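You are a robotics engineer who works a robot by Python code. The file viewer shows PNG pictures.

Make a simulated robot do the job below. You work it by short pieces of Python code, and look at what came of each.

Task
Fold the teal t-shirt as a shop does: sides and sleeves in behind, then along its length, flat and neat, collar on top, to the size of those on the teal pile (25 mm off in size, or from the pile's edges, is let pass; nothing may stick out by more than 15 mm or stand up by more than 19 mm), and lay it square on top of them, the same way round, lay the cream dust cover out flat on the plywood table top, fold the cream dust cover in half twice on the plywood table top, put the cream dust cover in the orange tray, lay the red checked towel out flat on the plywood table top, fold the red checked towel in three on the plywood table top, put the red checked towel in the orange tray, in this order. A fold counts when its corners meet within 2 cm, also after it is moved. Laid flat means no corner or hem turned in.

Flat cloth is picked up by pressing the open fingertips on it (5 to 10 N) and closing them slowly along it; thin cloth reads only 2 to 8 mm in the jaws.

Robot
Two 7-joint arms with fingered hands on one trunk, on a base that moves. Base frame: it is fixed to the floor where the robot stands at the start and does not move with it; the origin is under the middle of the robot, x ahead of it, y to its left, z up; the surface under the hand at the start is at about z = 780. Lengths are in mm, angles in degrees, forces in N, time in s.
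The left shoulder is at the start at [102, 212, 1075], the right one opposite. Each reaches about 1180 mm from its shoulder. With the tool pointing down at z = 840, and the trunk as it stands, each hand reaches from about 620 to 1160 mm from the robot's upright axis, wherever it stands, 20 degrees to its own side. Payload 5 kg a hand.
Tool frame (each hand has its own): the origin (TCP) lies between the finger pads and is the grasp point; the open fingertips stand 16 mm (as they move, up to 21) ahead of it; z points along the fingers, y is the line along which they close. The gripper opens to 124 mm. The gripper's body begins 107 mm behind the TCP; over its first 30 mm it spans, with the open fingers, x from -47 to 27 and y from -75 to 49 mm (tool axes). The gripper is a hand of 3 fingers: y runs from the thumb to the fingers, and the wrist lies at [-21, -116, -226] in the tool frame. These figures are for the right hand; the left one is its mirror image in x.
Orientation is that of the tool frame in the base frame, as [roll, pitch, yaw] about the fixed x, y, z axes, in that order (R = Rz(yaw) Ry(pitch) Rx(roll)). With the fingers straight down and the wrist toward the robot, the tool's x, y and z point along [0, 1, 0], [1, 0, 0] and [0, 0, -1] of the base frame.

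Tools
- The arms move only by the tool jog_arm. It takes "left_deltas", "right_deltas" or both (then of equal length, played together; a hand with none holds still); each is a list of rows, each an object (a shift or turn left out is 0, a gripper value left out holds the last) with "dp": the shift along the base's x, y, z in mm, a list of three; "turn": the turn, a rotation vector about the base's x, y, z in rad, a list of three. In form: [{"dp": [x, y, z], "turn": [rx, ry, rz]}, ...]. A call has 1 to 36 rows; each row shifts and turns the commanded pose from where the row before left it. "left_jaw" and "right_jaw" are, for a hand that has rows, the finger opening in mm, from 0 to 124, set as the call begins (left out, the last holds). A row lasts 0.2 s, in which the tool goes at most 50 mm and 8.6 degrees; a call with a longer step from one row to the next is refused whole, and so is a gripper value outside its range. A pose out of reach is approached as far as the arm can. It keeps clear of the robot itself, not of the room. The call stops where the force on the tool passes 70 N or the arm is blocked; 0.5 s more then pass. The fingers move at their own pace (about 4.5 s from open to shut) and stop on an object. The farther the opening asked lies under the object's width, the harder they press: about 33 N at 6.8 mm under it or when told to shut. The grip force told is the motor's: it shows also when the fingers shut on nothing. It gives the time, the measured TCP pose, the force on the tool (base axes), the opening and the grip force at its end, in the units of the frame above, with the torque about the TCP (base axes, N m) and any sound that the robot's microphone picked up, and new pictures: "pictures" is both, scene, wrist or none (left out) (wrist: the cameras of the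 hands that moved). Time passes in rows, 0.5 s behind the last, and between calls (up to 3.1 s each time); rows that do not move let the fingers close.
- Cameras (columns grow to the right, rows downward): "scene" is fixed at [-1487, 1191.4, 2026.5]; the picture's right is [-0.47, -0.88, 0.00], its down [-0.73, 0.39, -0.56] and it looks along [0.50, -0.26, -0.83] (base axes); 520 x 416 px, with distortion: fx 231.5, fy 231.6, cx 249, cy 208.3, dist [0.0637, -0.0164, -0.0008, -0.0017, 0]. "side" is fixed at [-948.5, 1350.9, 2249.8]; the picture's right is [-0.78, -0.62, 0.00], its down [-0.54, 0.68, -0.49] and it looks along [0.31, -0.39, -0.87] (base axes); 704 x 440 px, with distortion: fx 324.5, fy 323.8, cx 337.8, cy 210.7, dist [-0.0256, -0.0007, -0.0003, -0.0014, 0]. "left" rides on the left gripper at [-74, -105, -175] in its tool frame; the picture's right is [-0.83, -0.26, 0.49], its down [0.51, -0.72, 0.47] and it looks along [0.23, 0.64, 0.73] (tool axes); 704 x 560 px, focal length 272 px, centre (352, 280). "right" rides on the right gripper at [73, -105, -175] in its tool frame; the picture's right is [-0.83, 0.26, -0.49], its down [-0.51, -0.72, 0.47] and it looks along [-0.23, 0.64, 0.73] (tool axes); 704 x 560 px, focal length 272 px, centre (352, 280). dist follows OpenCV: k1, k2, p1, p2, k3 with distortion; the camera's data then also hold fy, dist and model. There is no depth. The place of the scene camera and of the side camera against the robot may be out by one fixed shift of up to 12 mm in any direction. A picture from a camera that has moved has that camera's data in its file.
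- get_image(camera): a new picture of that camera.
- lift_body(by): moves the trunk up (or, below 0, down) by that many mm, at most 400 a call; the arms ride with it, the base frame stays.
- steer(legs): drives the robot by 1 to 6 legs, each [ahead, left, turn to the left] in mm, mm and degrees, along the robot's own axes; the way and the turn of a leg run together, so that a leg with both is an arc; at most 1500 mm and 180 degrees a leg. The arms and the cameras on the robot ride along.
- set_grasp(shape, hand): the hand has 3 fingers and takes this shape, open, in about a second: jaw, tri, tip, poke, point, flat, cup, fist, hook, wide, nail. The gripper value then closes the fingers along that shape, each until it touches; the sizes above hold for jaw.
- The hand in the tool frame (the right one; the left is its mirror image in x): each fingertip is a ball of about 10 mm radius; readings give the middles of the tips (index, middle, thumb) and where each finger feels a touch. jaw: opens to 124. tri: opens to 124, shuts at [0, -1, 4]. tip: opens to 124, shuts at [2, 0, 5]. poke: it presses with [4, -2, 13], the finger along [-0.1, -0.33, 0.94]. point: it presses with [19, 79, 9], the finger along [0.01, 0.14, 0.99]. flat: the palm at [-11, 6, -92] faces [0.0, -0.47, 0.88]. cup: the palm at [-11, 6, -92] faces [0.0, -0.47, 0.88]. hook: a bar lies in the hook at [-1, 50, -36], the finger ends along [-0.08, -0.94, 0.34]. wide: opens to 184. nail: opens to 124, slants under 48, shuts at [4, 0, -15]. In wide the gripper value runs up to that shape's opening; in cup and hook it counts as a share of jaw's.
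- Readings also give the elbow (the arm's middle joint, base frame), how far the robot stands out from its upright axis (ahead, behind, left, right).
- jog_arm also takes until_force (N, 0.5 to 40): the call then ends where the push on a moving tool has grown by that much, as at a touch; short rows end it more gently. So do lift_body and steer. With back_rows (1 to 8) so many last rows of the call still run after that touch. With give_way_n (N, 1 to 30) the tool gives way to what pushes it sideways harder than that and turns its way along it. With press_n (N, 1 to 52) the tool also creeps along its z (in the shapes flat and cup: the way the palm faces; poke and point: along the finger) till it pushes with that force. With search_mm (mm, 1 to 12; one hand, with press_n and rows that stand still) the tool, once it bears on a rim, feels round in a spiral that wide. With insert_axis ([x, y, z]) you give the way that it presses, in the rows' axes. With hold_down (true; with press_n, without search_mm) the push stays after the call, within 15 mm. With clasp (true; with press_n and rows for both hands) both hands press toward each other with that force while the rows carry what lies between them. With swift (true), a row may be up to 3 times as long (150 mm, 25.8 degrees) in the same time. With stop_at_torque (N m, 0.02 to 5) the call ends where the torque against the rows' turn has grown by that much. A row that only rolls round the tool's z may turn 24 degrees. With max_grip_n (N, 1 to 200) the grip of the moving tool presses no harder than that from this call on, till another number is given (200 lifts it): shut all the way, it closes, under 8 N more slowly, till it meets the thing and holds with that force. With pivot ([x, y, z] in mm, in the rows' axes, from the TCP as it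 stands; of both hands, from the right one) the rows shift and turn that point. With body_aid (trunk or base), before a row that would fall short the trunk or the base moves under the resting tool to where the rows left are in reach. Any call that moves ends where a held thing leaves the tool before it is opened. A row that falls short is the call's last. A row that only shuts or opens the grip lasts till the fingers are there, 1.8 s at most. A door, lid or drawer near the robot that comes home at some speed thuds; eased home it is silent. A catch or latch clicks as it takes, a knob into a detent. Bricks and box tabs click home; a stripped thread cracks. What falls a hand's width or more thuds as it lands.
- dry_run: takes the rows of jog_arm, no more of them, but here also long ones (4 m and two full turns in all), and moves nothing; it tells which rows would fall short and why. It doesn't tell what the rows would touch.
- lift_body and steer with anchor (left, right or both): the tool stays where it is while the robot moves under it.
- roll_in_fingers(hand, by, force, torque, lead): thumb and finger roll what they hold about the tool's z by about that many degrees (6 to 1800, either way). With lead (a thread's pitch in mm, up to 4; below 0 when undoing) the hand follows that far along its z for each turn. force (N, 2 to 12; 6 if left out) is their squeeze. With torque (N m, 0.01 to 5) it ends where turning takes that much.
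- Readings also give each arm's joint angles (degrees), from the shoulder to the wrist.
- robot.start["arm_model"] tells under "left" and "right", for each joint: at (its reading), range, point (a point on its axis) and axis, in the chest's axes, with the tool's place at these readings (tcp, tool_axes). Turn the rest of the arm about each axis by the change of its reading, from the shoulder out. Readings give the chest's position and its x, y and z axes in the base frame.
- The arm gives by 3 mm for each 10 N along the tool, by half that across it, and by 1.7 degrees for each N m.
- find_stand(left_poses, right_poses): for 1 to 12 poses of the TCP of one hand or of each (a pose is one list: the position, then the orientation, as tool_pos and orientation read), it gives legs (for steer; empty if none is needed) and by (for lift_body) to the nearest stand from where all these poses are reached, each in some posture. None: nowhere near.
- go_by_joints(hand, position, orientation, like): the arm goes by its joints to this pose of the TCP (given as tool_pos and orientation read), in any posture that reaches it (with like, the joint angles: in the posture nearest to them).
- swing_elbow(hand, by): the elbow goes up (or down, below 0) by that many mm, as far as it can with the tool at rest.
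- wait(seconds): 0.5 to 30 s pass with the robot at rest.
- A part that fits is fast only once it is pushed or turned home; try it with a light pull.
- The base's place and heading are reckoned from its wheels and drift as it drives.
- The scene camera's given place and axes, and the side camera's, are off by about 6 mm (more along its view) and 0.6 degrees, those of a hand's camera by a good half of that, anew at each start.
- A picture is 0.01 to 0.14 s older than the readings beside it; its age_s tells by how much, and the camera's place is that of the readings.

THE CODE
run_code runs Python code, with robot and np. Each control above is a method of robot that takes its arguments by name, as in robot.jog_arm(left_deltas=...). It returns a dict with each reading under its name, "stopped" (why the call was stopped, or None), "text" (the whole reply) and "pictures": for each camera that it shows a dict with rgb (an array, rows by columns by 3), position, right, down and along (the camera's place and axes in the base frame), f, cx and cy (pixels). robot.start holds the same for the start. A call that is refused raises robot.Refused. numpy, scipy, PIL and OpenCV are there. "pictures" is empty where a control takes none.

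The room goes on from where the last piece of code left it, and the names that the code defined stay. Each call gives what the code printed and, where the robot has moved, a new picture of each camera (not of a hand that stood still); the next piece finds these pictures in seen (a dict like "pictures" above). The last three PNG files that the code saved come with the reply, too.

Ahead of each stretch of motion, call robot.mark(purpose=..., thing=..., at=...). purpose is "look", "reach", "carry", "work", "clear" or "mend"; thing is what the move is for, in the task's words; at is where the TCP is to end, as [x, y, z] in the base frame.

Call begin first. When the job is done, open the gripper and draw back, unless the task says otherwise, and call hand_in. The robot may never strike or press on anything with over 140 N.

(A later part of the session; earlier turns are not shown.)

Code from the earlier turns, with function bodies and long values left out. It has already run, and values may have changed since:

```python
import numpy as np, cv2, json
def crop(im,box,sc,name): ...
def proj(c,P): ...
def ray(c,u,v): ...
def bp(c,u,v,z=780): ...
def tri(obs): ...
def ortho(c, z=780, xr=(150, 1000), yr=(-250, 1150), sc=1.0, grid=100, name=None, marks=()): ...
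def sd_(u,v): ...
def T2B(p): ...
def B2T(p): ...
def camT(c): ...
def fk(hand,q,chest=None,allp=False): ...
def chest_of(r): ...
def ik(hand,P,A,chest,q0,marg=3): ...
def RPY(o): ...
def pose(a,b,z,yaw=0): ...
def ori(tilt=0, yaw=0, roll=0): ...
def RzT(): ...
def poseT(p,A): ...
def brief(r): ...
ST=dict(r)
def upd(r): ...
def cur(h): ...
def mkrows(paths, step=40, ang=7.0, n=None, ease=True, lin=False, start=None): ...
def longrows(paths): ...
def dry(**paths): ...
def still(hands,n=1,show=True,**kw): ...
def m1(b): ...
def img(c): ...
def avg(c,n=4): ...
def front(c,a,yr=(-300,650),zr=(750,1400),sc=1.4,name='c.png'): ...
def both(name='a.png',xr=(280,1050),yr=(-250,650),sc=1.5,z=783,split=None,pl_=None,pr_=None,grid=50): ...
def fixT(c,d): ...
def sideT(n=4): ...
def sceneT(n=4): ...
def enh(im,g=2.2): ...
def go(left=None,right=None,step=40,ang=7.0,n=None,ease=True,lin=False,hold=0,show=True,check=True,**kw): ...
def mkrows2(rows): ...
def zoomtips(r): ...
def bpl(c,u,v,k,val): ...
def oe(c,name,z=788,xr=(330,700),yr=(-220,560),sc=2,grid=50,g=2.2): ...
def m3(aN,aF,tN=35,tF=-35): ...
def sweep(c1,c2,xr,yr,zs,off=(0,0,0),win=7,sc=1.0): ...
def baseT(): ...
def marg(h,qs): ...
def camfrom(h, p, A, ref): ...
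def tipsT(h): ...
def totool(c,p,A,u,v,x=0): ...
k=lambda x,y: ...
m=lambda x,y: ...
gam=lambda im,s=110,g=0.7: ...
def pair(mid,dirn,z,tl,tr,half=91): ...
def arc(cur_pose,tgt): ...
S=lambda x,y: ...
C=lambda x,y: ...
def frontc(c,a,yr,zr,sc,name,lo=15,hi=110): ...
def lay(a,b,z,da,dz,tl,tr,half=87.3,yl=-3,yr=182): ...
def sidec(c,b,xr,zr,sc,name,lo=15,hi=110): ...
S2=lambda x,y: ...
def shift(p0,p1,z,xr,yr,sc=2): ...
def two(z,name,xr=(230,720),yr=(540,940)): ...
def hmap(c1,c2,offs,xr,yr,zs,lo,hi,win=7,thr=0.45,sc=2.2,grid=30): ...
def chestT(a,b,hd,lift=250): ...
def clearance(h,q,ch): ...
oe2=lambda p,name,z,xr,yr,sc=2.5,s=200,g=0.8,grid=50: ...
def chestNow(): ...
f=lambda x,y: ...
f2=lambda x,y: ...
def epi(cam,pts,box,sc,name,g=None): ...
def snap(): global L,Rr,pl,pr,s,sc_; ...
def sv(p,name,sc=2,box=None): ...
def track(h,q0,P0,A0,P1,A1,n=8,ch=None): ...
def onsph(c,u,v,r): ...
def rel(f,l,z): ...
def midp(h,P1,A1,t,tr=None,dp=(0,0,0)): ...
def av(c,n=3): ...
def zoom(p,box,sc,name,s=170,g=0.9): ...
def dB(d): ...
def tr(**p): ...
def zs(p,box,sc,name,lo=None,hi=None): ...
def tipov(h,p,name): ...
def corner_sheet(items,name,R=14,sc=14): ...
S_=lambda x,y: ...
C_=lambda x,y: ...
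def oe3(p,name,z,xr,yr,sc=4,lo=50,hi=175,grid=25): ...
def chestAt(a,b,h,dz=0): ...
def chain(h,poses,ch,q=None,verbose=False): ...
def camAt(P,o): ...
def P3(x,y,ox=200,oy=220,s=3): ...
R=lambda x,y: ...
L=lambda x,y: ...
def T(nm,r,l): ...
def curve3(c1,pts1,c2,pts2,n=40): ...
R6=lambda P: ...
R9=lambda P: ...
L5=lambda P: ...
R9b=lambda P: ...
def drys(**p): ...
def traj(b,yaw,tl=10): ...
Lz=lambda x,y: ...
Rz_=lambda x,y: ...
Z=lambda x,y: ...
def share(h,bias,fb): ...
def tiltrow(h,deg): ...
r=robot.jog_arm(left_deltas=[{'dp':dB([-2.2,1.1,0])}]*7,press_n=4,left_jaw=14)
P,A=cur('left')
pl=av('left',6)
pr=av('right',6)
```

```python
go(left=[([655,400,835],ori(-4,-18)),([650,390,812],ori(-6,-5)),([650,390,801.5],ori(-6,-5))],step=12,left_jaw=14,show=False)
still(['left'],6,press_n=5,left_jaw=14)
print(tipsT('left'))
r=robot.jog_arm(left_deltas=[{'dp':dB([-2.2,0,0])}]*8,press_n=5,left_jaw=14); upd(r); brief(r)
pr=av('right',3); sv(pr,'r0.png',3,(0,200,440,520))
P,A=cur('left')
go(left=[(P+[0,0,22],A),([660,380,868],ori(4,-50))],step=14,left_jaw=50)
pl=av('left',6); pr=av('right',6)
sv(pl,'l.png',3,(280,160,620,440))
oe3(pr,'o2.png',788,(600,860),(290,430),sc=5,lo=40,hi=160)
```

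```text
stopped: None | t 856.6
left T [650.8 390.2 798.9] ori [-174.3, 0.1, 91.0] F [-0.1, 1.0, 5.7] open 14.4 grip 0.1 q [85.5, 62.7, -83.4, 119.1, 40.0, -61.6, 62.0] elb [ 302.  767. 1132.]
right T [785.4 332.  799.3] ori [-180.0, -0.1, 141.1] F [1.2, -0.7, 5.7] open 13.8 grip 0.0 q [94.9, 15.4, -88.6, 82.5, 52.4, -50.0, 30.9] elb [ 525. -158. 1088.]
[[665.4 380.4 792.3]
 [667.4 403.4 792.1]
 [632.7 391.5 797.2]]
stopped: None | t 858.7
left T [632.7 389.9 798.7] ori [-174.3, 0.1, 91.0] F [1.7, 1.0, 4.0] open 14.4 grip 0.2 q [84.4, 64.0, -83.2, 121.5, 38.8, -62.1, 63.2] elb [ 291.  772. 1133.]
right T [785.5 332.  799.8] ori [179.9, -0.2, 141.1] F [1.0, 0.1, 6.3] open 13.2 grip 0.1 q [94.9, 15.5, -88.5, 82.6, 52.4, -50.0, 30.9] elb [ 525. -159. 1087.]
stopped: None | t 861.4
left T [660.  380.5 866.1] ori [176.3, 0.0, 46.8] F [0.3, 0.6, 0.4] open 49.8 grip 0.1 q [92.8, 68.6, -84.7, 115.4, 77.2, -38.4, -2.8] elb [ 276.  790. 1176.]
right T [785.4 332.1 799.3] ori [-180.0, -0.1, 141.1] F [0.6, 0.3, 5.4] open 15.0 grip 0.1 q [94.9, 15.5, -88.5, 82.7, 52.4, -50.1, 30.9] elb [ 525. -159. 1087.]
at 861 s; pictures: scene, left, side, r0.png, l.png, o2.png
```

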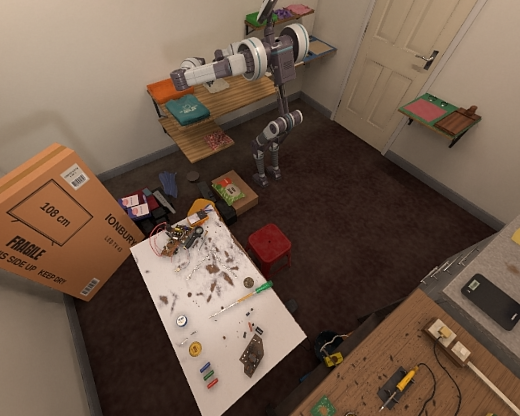

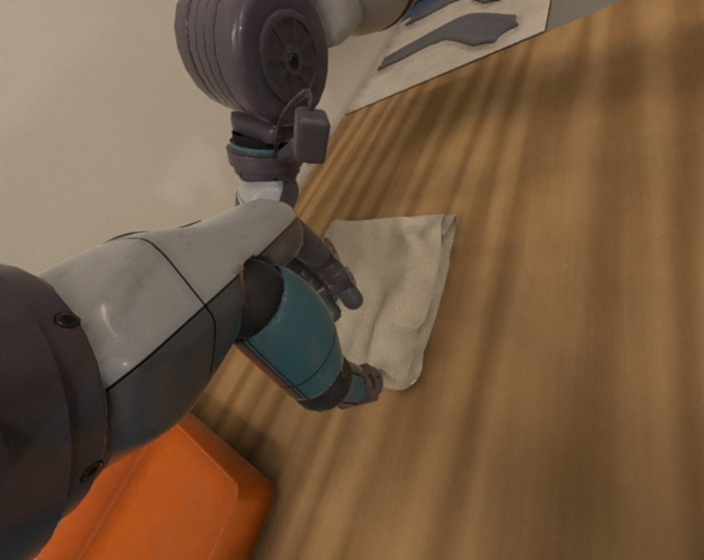

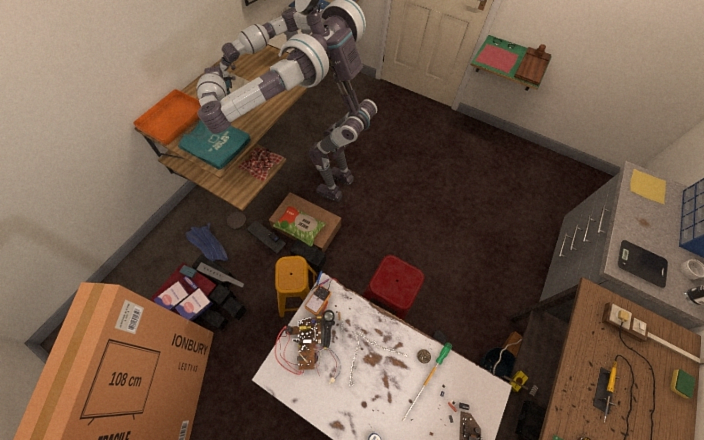

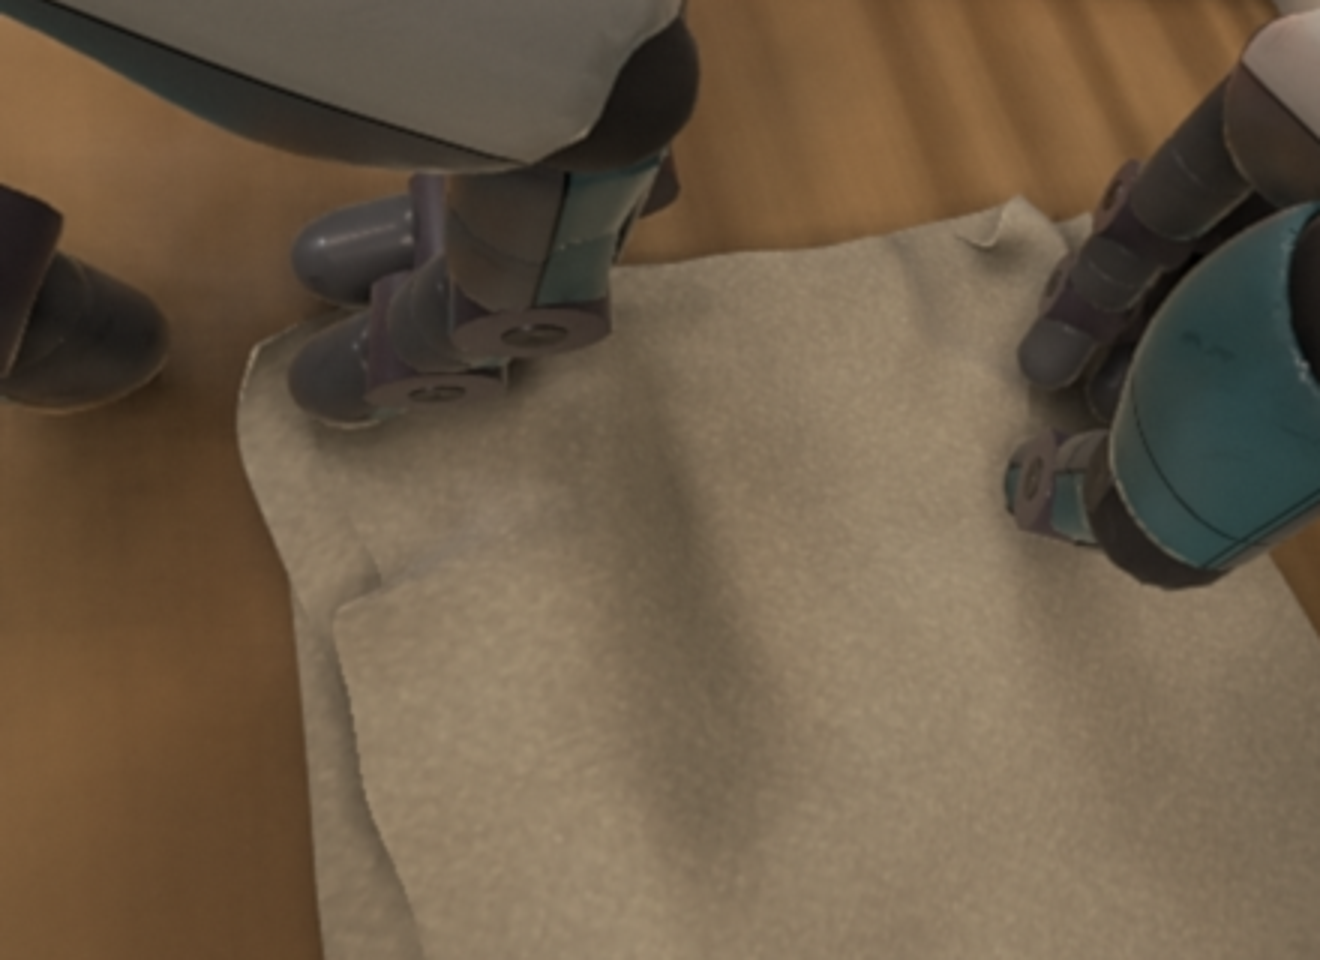

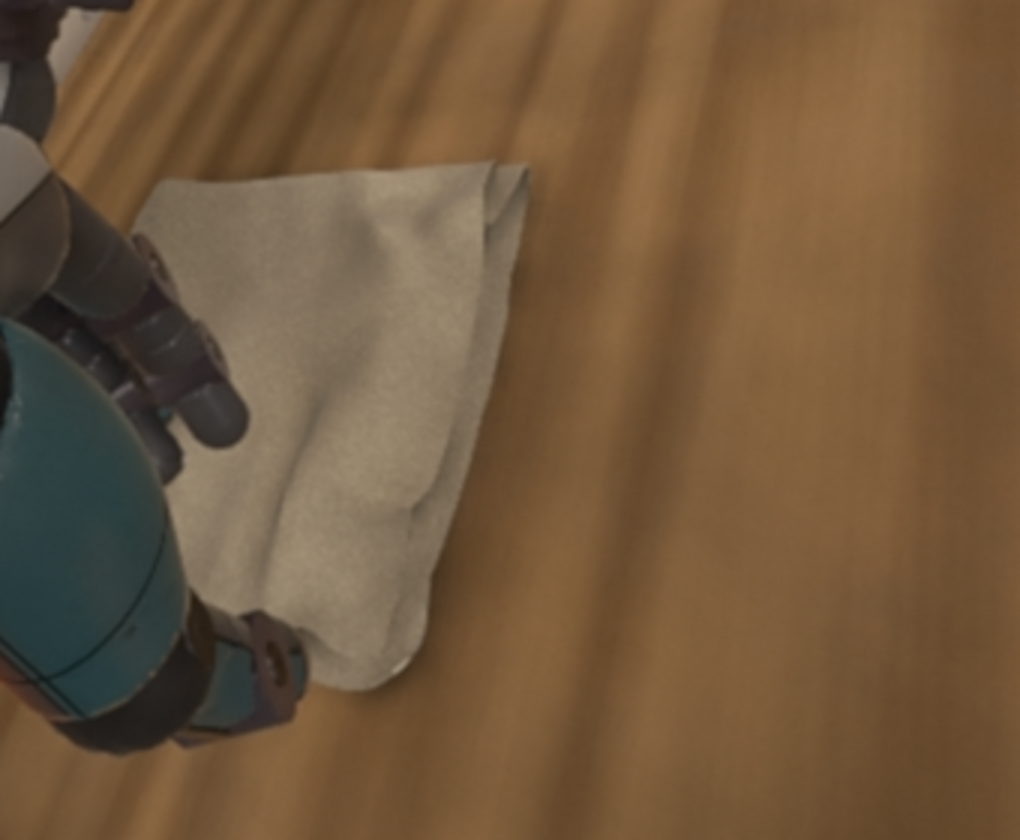

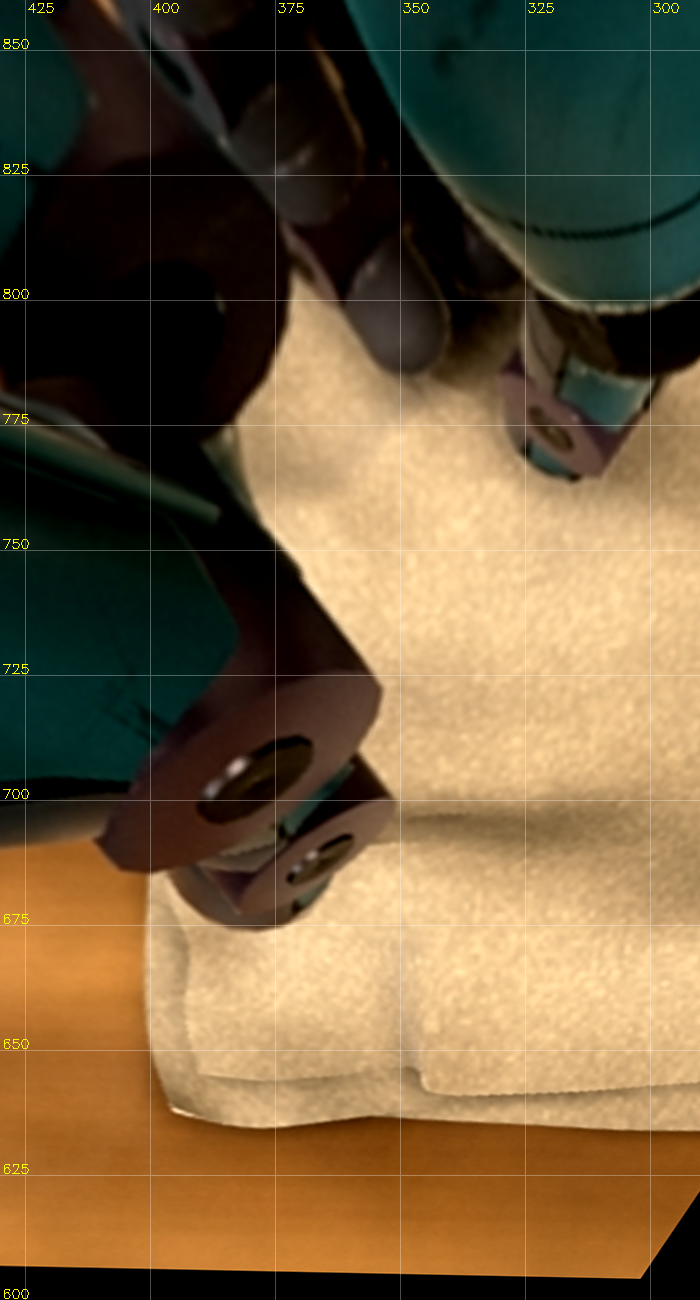

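```python
P,A=cur('right')
robot.mark(purpose='mend',thing='cream dust cover',at=list(T2B([645.5,252,800])))
go(right=[(P+[0,0,35],A),([770,130,880],ori(0,25))],left=[([660,380,868],ori(4,-55)),([648,300,862],ori(3,-72))],step=25,left_jaw=61,right_jaw=14)
go(left=[([645.5,252,835],ori(2,-78)),([645.5,252,803],ori(2,-78))],step=12,left_jaw=61)
upd(robot.wait(seconds=0.5))
def tqf(h):
    t=ST['text'].split('\n'); g=lambda k:np.array(eval([l for l in t if l.startswith(h+'_'+k)][0].split(':')[1]))
    return g('wrist_torque'),g('ft_force')
bL=tqf('left'); print(bL)
still(['left'],7,press_n=4,left_jaw=61)
print(share('left',*bL),tipsT('left'))
pl=av('left',4); pr=av('right',4)
oe3(pr,'o1.png',788,(600,860),(150,430),sc=3,lo=40,hi=160)
oe3(pl,'o2.png',788,(600,860),(150,430),sc=3,lo=40,hi=160)
```

```text
stopped: None | t 864.3
left T [647.9 299.9 862.5] ori [176.9, 0.1, 24.1] F [0.3, 0.4, 0.4] open 58.5 grip 0.0 q [94.4, 59.7, -85.3, 111.7, 92.9, -44.2, -28.4] elb [ 338.  752. 1158.]
right T [769.8 128.9 876.1] ori [-179.9, 0.2, 121.2] F [0.7, -0.1, 0.1] open 14.7 grip 0.1 q [96.8, 37.5, -84.2, 104.4, 46.8, -61.7, 49.0] elb [ 466. -329. 1127.]
stopped: None | t 866.5
left T [645.3 252.2 802.5] ori [177.9, -0.2, 18.3] F [0.3, 0.7, 0.7] open 58.5 grip 0.0 q [91.0, 52.7, -87.3, 107.5, 90.1, -43.1, -32.0] elb [ 373.  717. 1124.]
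right T [769.9 129.3 876.4] ori [-179.9, 0.3, 121.2] F [0.4, 0.0, 0.1] open 14.7 grip 0.0 q [96.7, 37.4, -84.3, 104.3, 46.8, -61.7, 48.9] elb [ 466. -328. 1128.]
(array([-0.03,  0.04, -0.05]), array([0.3, 0.6, 0.6]))
stopped: None | t 868.9
left T [645.5 252.  797.5] ori [178.1, -0.3, 18.3] F [0.7, 0.5, 3.9] open 60.3 grip 0.1 q [90.6, 52.5, -87.4, 107.1, 89.8, -42.9, -32.2] elb [ 373.  716. 1122.]
right T [769.7 129.1 876.4] ori [-179.9, 0.3, 121.2] F [0.3, -0.1, 0.2] open 14.7 grip 0.1 q [96.7, 37.4, -84.3, 104.2, 46.8, -61.6, 48.9] elb [ 466. -328. 1128.]
(-46.0, 3.3) [[646.1 210.5 793.3]
 [668.5 215.6 793.1]
 [637.2 292.  793.3]]
at 869 s; pictures: scene, right, left, side, o1.png, o2.png
```

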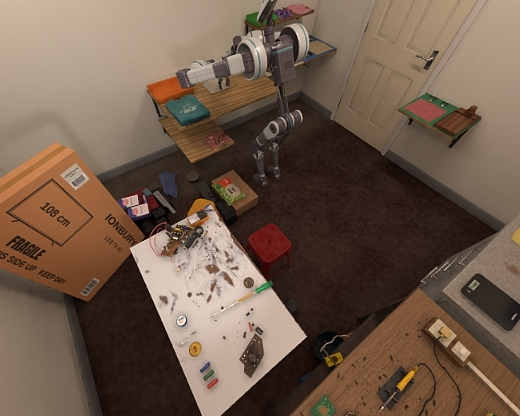

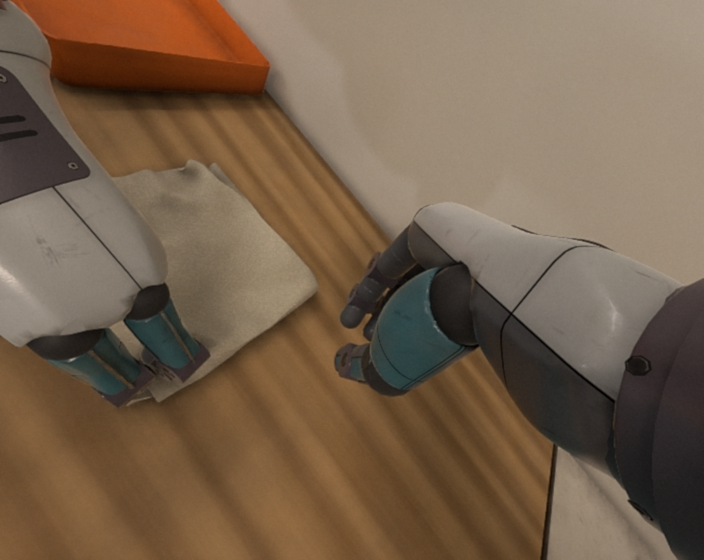

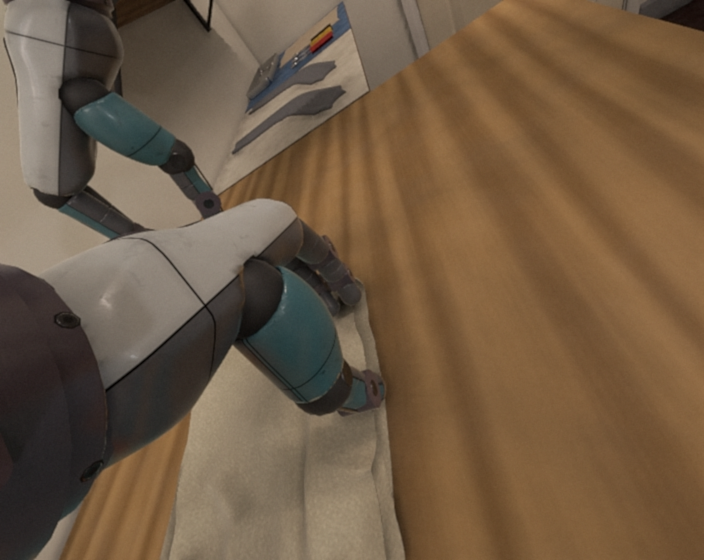

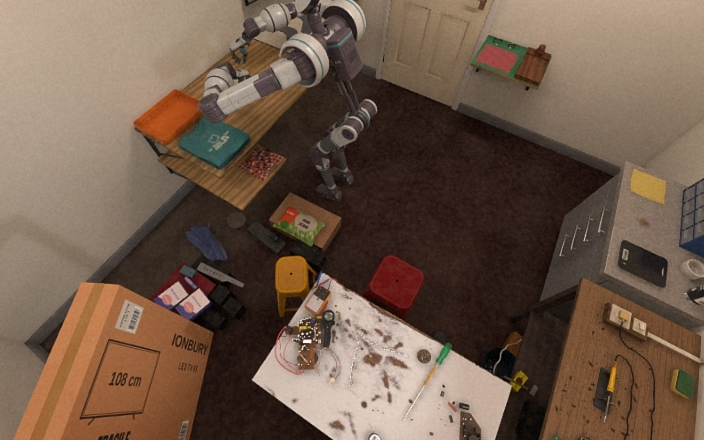

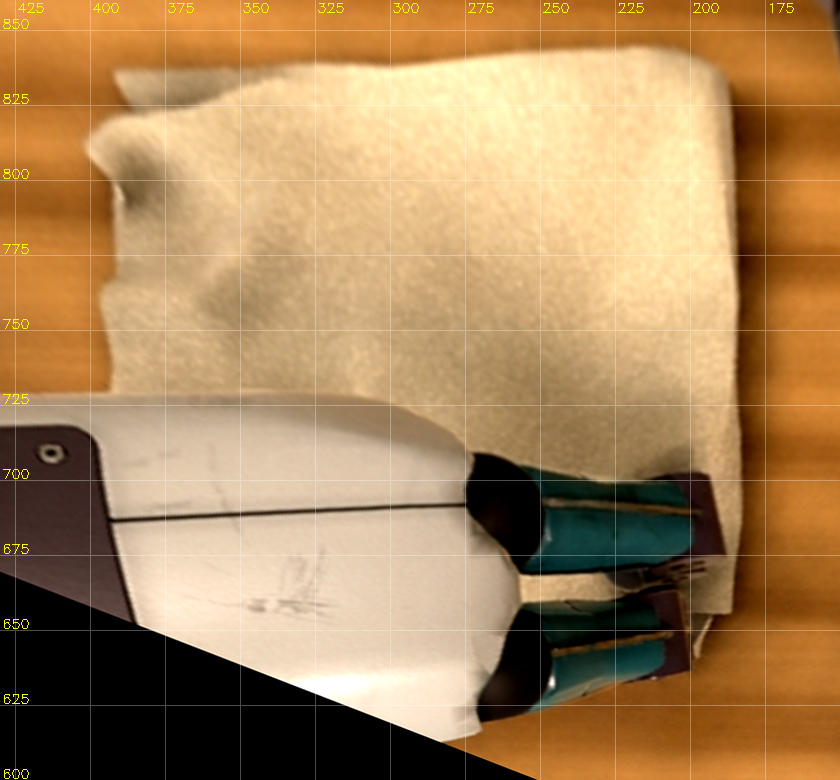

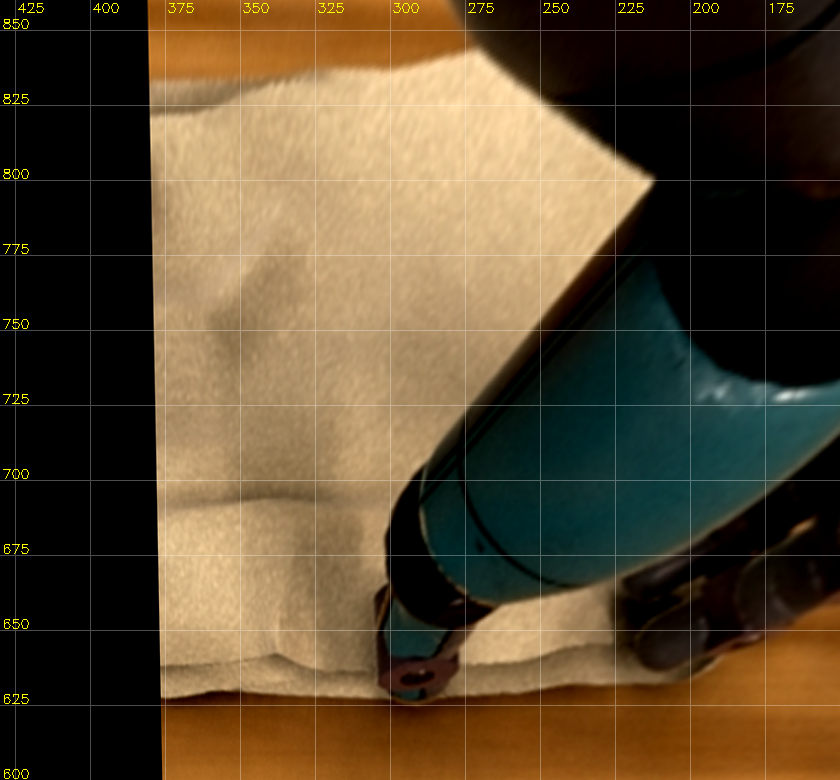

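```python
go(left=[([645,252,808],ori(2,-78)),([640,250,808],ori(1,-76)),([640,250,799],ori(1,-76))],step=5,left_jaw=61,show=False)
still(['left'],5,press_n=3.5,left_jaw=61)
s=share('left',*bL); print(s,tipsT('left'))
if s[0]<-25:
    r=robot.jog_arm(left_deltas=[{'turn':tiltrow('left',-0.6)}]+[{}]*2,press_n=3.5,left_jaw=61); upd(r); print(share('left',*bL))
elif s[0]>15:
    r=robot.jog_arm(left_deltas=[{'turn':tiltrow('left',0.5)}]+[{}]*2,press_n=3.5,left_jaw=61); upd(r); print(share('left',*bL))
pl0=av('left',4); oe3(pl0,'o1.png',788,(600,860),(150,430),sc=3,lo=40,hi=160)
still(['left'],6,press_n=3.5,left_jaw=76); print(share('left',*bL),tipsT('left'))
pl=av('left',4); pr=av('right',4)
oe3(pl,'o2.png',788,(600,860),(150,430),sc=3,lo=40,hi=160)
oe3(pr,'o3.png',788,(600,860),(150,430),sc=3,lo=40,hi=160)
```

```text
stopped: None | t 872.0
left T [639.8 250.2 797.4] ori [179.0, 0.0, 20.0] F [-0.7, 0.8, 2.7] open 60.6 grip 0.0 q [90.6, 52.6, -87.5, 108.4, 86.8, -43.2, -27.6] elb [ 372.  716. 1122.]
right T [769.6 129.2 876.3] ori [-179.9, 0.3, 121.2] F [0.3, -0.1, 0.1] open 14.7 grip 0.0 q [96.7, 37.4, -84.3, 104.2, 46.8, -61.6, 48.9] elb [ 466. -328. 1128.]
(53.7, 2.1) [[641.7 208.8 792.6]
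 [665.5 215.1 793.3]
 [629.4 290.7 792.5]]
(42.4, 2.7)
stopped: None | t 874.8
left T [639.7 249.8 797. ] ori [178.4, 0.3, 20.1] F [-0.2, 0.2, 3.2] open 57.6 grip 1.1 q [90.3, 52.7, -87.2, 108.2, 87.4, -42.8, -28.2] elb [ 371.  717. 1120.]
right T [769.7 129.  876.5] ori [-179.9, 0.3, 121.2] F [0.2, -0.2, 0.1] open 14.7 grip 0.1 q [96.7, 37.4, -84.3, 104.2, 46.8, -61.6, 48.9] elb [ 466. -328. 1128.]
(40.4, 2.6) [[639.4 212.2 793.4]
 [665.2 211.  793.3]
 [630.3 285.5 792. ]]
at 875 s; pictures: scene, left, side, o1.png, o2.png, o3.png
```

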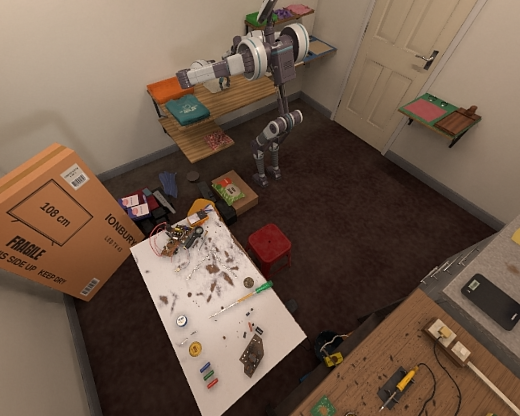

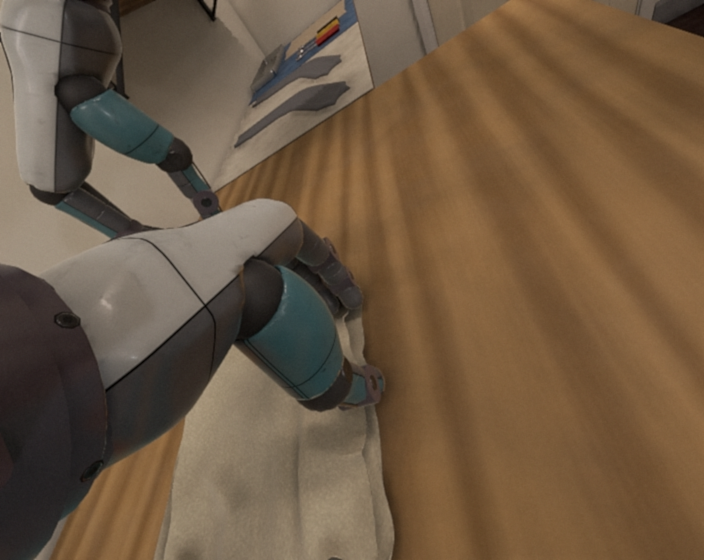

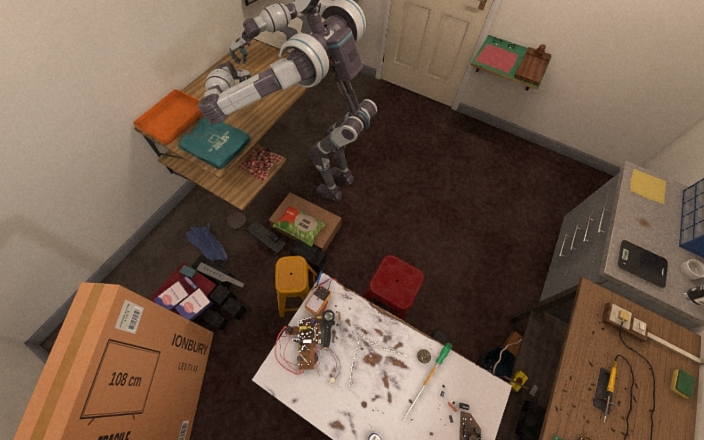

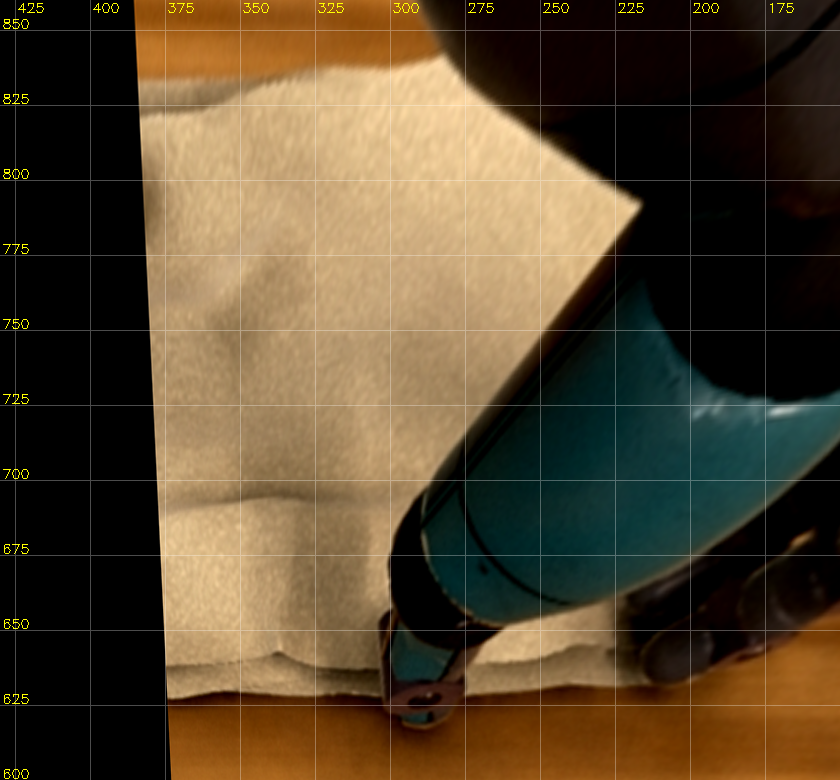

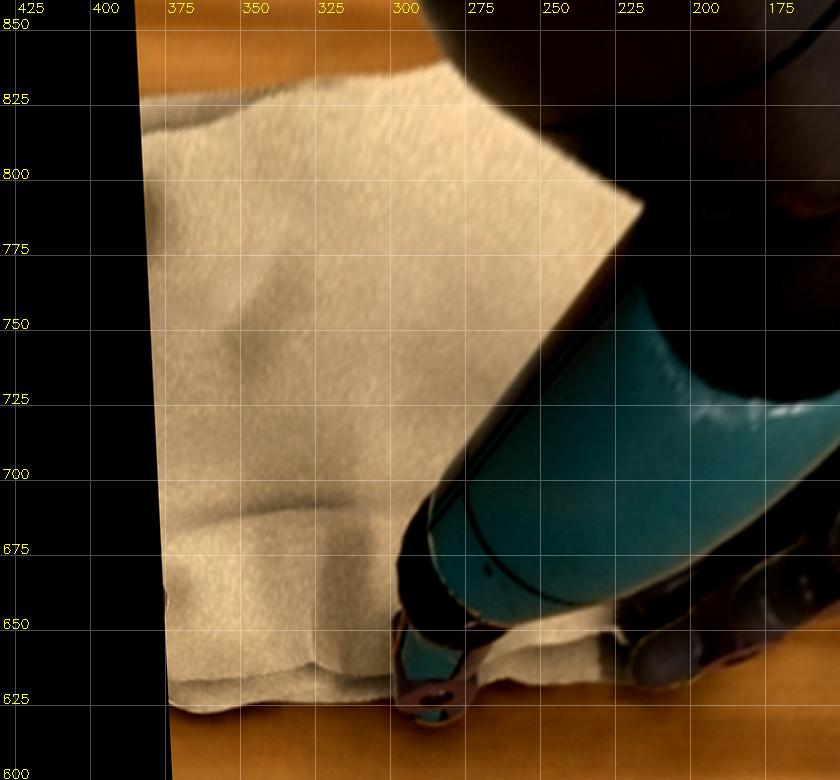

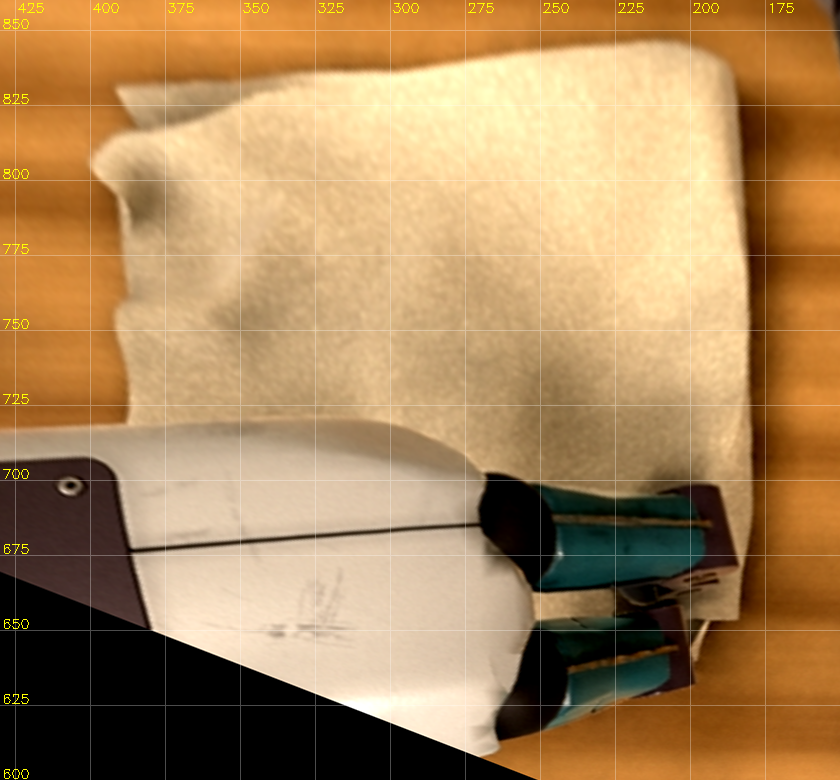

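```python
def cq(h,poses,st,dz):
    out=chain(h,[(np.array(p,float),A) for p,A in poses],chestAt(*st,dz))
    return [(q.astype(int).tolist(),round(float(e),1)) for q,e in out]
for st,dz in [((-330,150,0),180),((-400,150,0),100),((-400,150,8),60),((-330,150,8),60)]:
    for h,b,y in (('right',220,15),('left',355,-10)):
        ps=[([690,b,850],ori(10,y)),([690,b,800],ori(10,y)),([350,b,800],ori(10,y)),([260,b,790],ori(50,y)),([300,b,775],ori(70,y)),([420,b,1000],ori(20,y))]
        o=cq(h,ps,st,dz); print(st,dz,h,[e for q,e in o],o[2][0],o[4][0])
print(robot.start['arm_model']['left']['joints'][0].keys() if 'joints' in robot.start['arm_model']['left'] else robot.start['arm_model']['left'].keys())
```

```text
(-330, 150, 0) 180 right [1.1, 21.7, 0.0, 0.0, 0.0, 0.0] [59, 24, -71, 95, -2, -58, 62] [45, 19, -80, 71, -101, -68, 135]
(-330, 150, 0) 180 left [0.0, 0.0, 0.0, 0.0, 0.0, 13.7] [45, 45, -51, 101, 8, -44, 52] [15, -6, 15, 77, -36, 48, 31]
(-400, 150, 0) 100 right [31.7, 47.8, 0.0, 0.0, 0.0, 0.0] [73, 25, -78, 94, 10, -59, 65] [55, 23, -84, 79, -90, -66, 129]
(-400, 150, 0) 100 left [5.7, 21.7, 0.0, 0.0, 0.0, 0.0] [60, 47, -60, 100, 18, -47, 52] [31, 36, -45, 85, -116, -48, 150]
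(-400, 150, 8) 60 right [0.0, 8.4, 0.0, 0.0, 0.0, 0.0] [72, 34, -72, 102, 12, -64, 66] [52, 31, -79, 89, -85, -69, 123]
(-400, 150, 8) 60 left [20.1, 34.1, 0.0, 0.0, 0.0, 0.0] [69, 40, -66, 100, 23, -50, 47] [20, -5, 5, 88, -47, 34, 44]
(-330, 150, 8) 60 right [0.0, 0.0, 0.0, 0.0, 0.0, 0.0] [76, 38, -83, 111, 9, -69, 77] [58, 33, -94, 96, -80, -81, 120]
(-330, 150, 8) 60 left [0.0, 0.0, 0.0, 0.0, 0.0, 0.0] [70, 47, -73, 110, 17, -52, 58] [39, 42, -63, 95, -105, -53, 140]
dict_keys(['at', 'range', 'point', 'axis', 'slides', 'tcp', 'tool_axes'])
at 875 s; pictures: none, as the robot has not moved
```

```python
P,A=cur('left')
robot.mark(purpose='reach',thing='cream dust cover',at=list(T2B([690,345,803])))
go(left=[(P+[0,0,30],A),([760,345,885],ori(8,-30))],right=[([772,135,880],ori(2,25)),([790,130,885],ori(8,20))],step=25,left_jaw=20,right_jaw=20)
r=robot.steer(legs=[arc(baseT(),(-330,150,6))]); upd(r); brief(r); print(baseT())
r=robot.lift_body(by=-120,anchor='both'); upd(r); brief(r)
print(cur('left')[0],cur('right')[0],[l for l in ST['text'].split('\n') if 'trunk' in l or 'chest' in l])
```

```text
stopped: stopped in row 3 (left hand): the held thing left the tool; the commanded pose is now the measured one | t 875.8
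left T [640.8 251.6 831.3] ori [178.1, -0.2, 23.4] F [0.5, 0.4, 0.2] open 34.8 grip 0.2 q [91.8, 54.4, -85.8, 111.4, 84.7, -43.8, -21.6] elb [ 365.  725. 1133.]
right T [771.9 135.7 880.5] ori [177.8, -0.2, 121.2] F [0.1, -0.1, 0.2] open 19.8 grip 0.2 q [96.0, 37.5, -83.7, 104.9, 44.5, -60.5, 50.3] elb [ 465. -329. 1124.]
!! off target {'left': array([-119.2,  -93.4,  -53.7]), 'right': array([-18.1,   5.7,  -4.5])}
stopped: None | t 878.8
left T [273.2 322.4 831.5] ori [178.0, -0.2, 29.4] F [0.3, 0.9, 0.3] open 20.4 grip 0.1 q [91.8, 54.4, -85.7, 111.4, 84.9, -43.8, -21.8] elb [ -50.  764. 1133.]
right T [415.7 221.  881.3] ori [177.8, -0.1, 127.2] F [0.4, -0.1, 0.2] open 19.8 grip 0.1 q [96.0, 37.5, -83.7, 105.0, 44.5, -60.5, 50.3] elb [ 160. -273. 1124.]
(np.float64(-337.2748517602805), np.float64(150.01658031724625), 6.3)
stopped: None | t 881.2
left T [273.9 322.7 831.8] ori [178.0, -0.2, 29.5] F [0.3, 0.5, 0.3] open 20.4 grip 0.0 q [104.6, 57.7, -78.4, 119.4, 88.7, -53.0, -15.6] elb [ -42.  783. 1052.]
right T [416.7 220.5 881. ] ori [177.9, -0.2, 127.3] F [0.5, 0.0, 0.2] open 19.8 grip 0.0 q [109.2, 38.9, -76.9, 111.3, 52.5, -70.4, 48.9] elb [ 186. -281. 1049.]
[273.86475058 322.69641831 831.8       ] [416.71339164 220.50387577 881.        ] ['trunk travel left (down, up): [-329.0, 234.0]', 'chest position: [-279.7, 128.1, 1149.6]', 'chest axes: [[0.8136, 0.1803, -0.5527], [-0.2164, 0.9763, 0.0], [0.5396, 0.1196, 0.8334]]']
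at 881 s; pictures: scene, right, left, side
```

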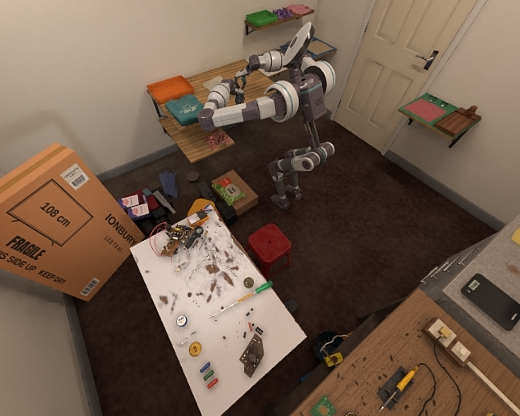

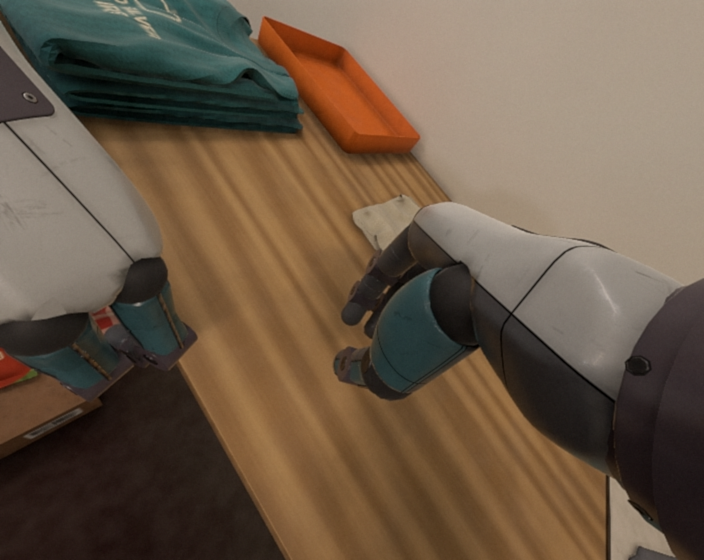

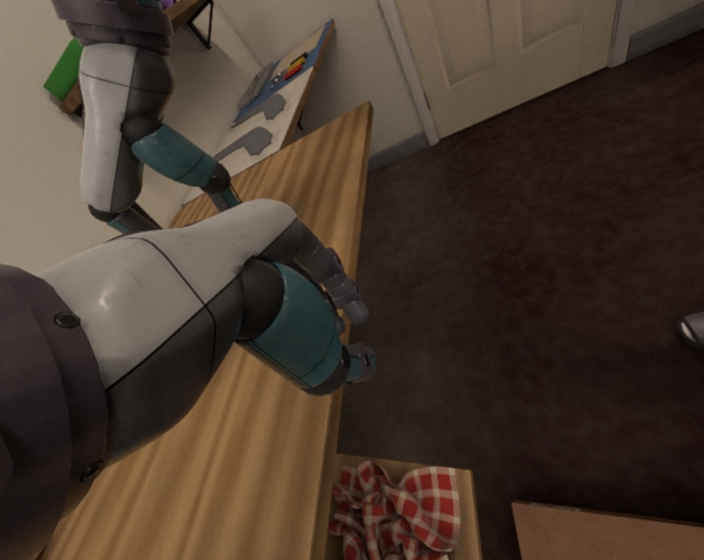

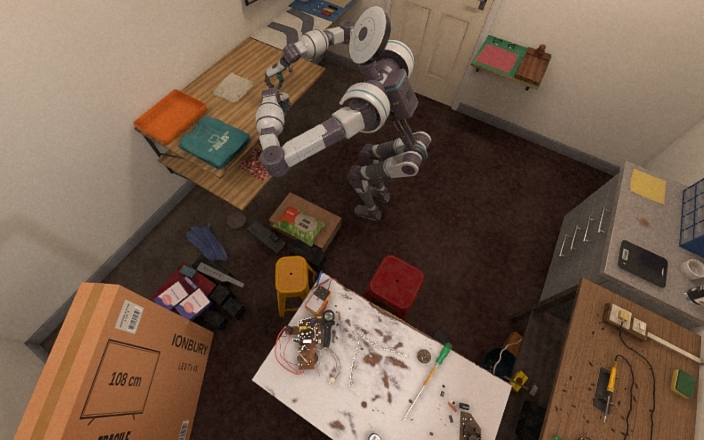

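```python
import time
print(ST['text'])
print(baseT())
for h in ('left','right'): print(h, cur(h))
```

```text
clock: 881.2
left_tool_pos: [236.8, 350.8, 831.8]
left_orientation: [178.0, -0.2, 29.5]
left_ft_force: [0.3, 0.5, 0.3]
left_wrist_torque: [-0.02, 0.05, -0.06]
left_opening: 20.4
left_grasp_force: 0.0
left_shape: jaw
left_fingertips: [[-8.6, 19.0, 4.9], [15.0, 19.0, 4.0], [0.3, -19.0, 3.6]]
left_joint angles: [104.6, 57.7, -78.4, 119.4, 88.7, -53.0, -15.6]
left_elbow: [-127.2, 773.9, 1052.0]
right_tool_pos: [390.0, 264.9, 881.0]
right_orientation: [177.9, -0.2, 127.3]
right_ft_force: [0.5, 0.0, 0.2]
right_wrist_torque: [-0.04, 0.08, 0.04]
right_opening: 19.8
right_grasp_force: 0.0
right_shape: jaw
right_fingertips: [[9.0, 20.4, 5.0], [-16.0, 19.3, 5.4], [0.5, -20.6, 4.1]]
right_joint angles: [109.2, 38.9, -76.9, 111.3, 52.5, -70.4, 48.9]
right_elbow: [216.1, -258.9, 1049.1]
trunk travel left (down, up): [-329.0, 234.0]
robot x, y, heading: [-351.8, 112.1, 12.6]
stands out: [830.0, 290.0, 680.0, 570.0]
chest position: [-279.7, 128.1, 1149.6]
chest axes: [[0.8136, 0.1803, -0.5527], [-0.2164, 0.9763, 0.0], [0.5396, 0.1196, 0.8334]]
stops so far: 1
(np.float64(-337.37424785582607), np.float64(150.02755374835536), 6.3)
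left (array([273.86475058, 322.69641831, 831.8       ]), array([[ 0.91912974,  0.39358996,  0.0169548 ],
       [ 0.39393951, -0.91862342, -0.03070308],
       [ 0.00349065,  0.03489928, -0.99938474]]))
right (array([416.71339164, 220.50387577, 881.        ]), array([[-0.51503494,  0.8566575 ,  0.02961318],
       [ 0.85716208,  0.51458253,  0.02186297],
       [ 0.00349065,  0.03664349, -0.99932231]]))
at 881 s; pictures: none, as the robot has not moved
```

```python
pl=av('left',3); pr=av('right',3)
sv(pl,'l.png',1.5); sv(pr,'r.png',1.5)
ps=av('side',3); sv(ps,'s.png',2)
```

```text
at 881 s; pictures: l.png, r.png, s.png
```

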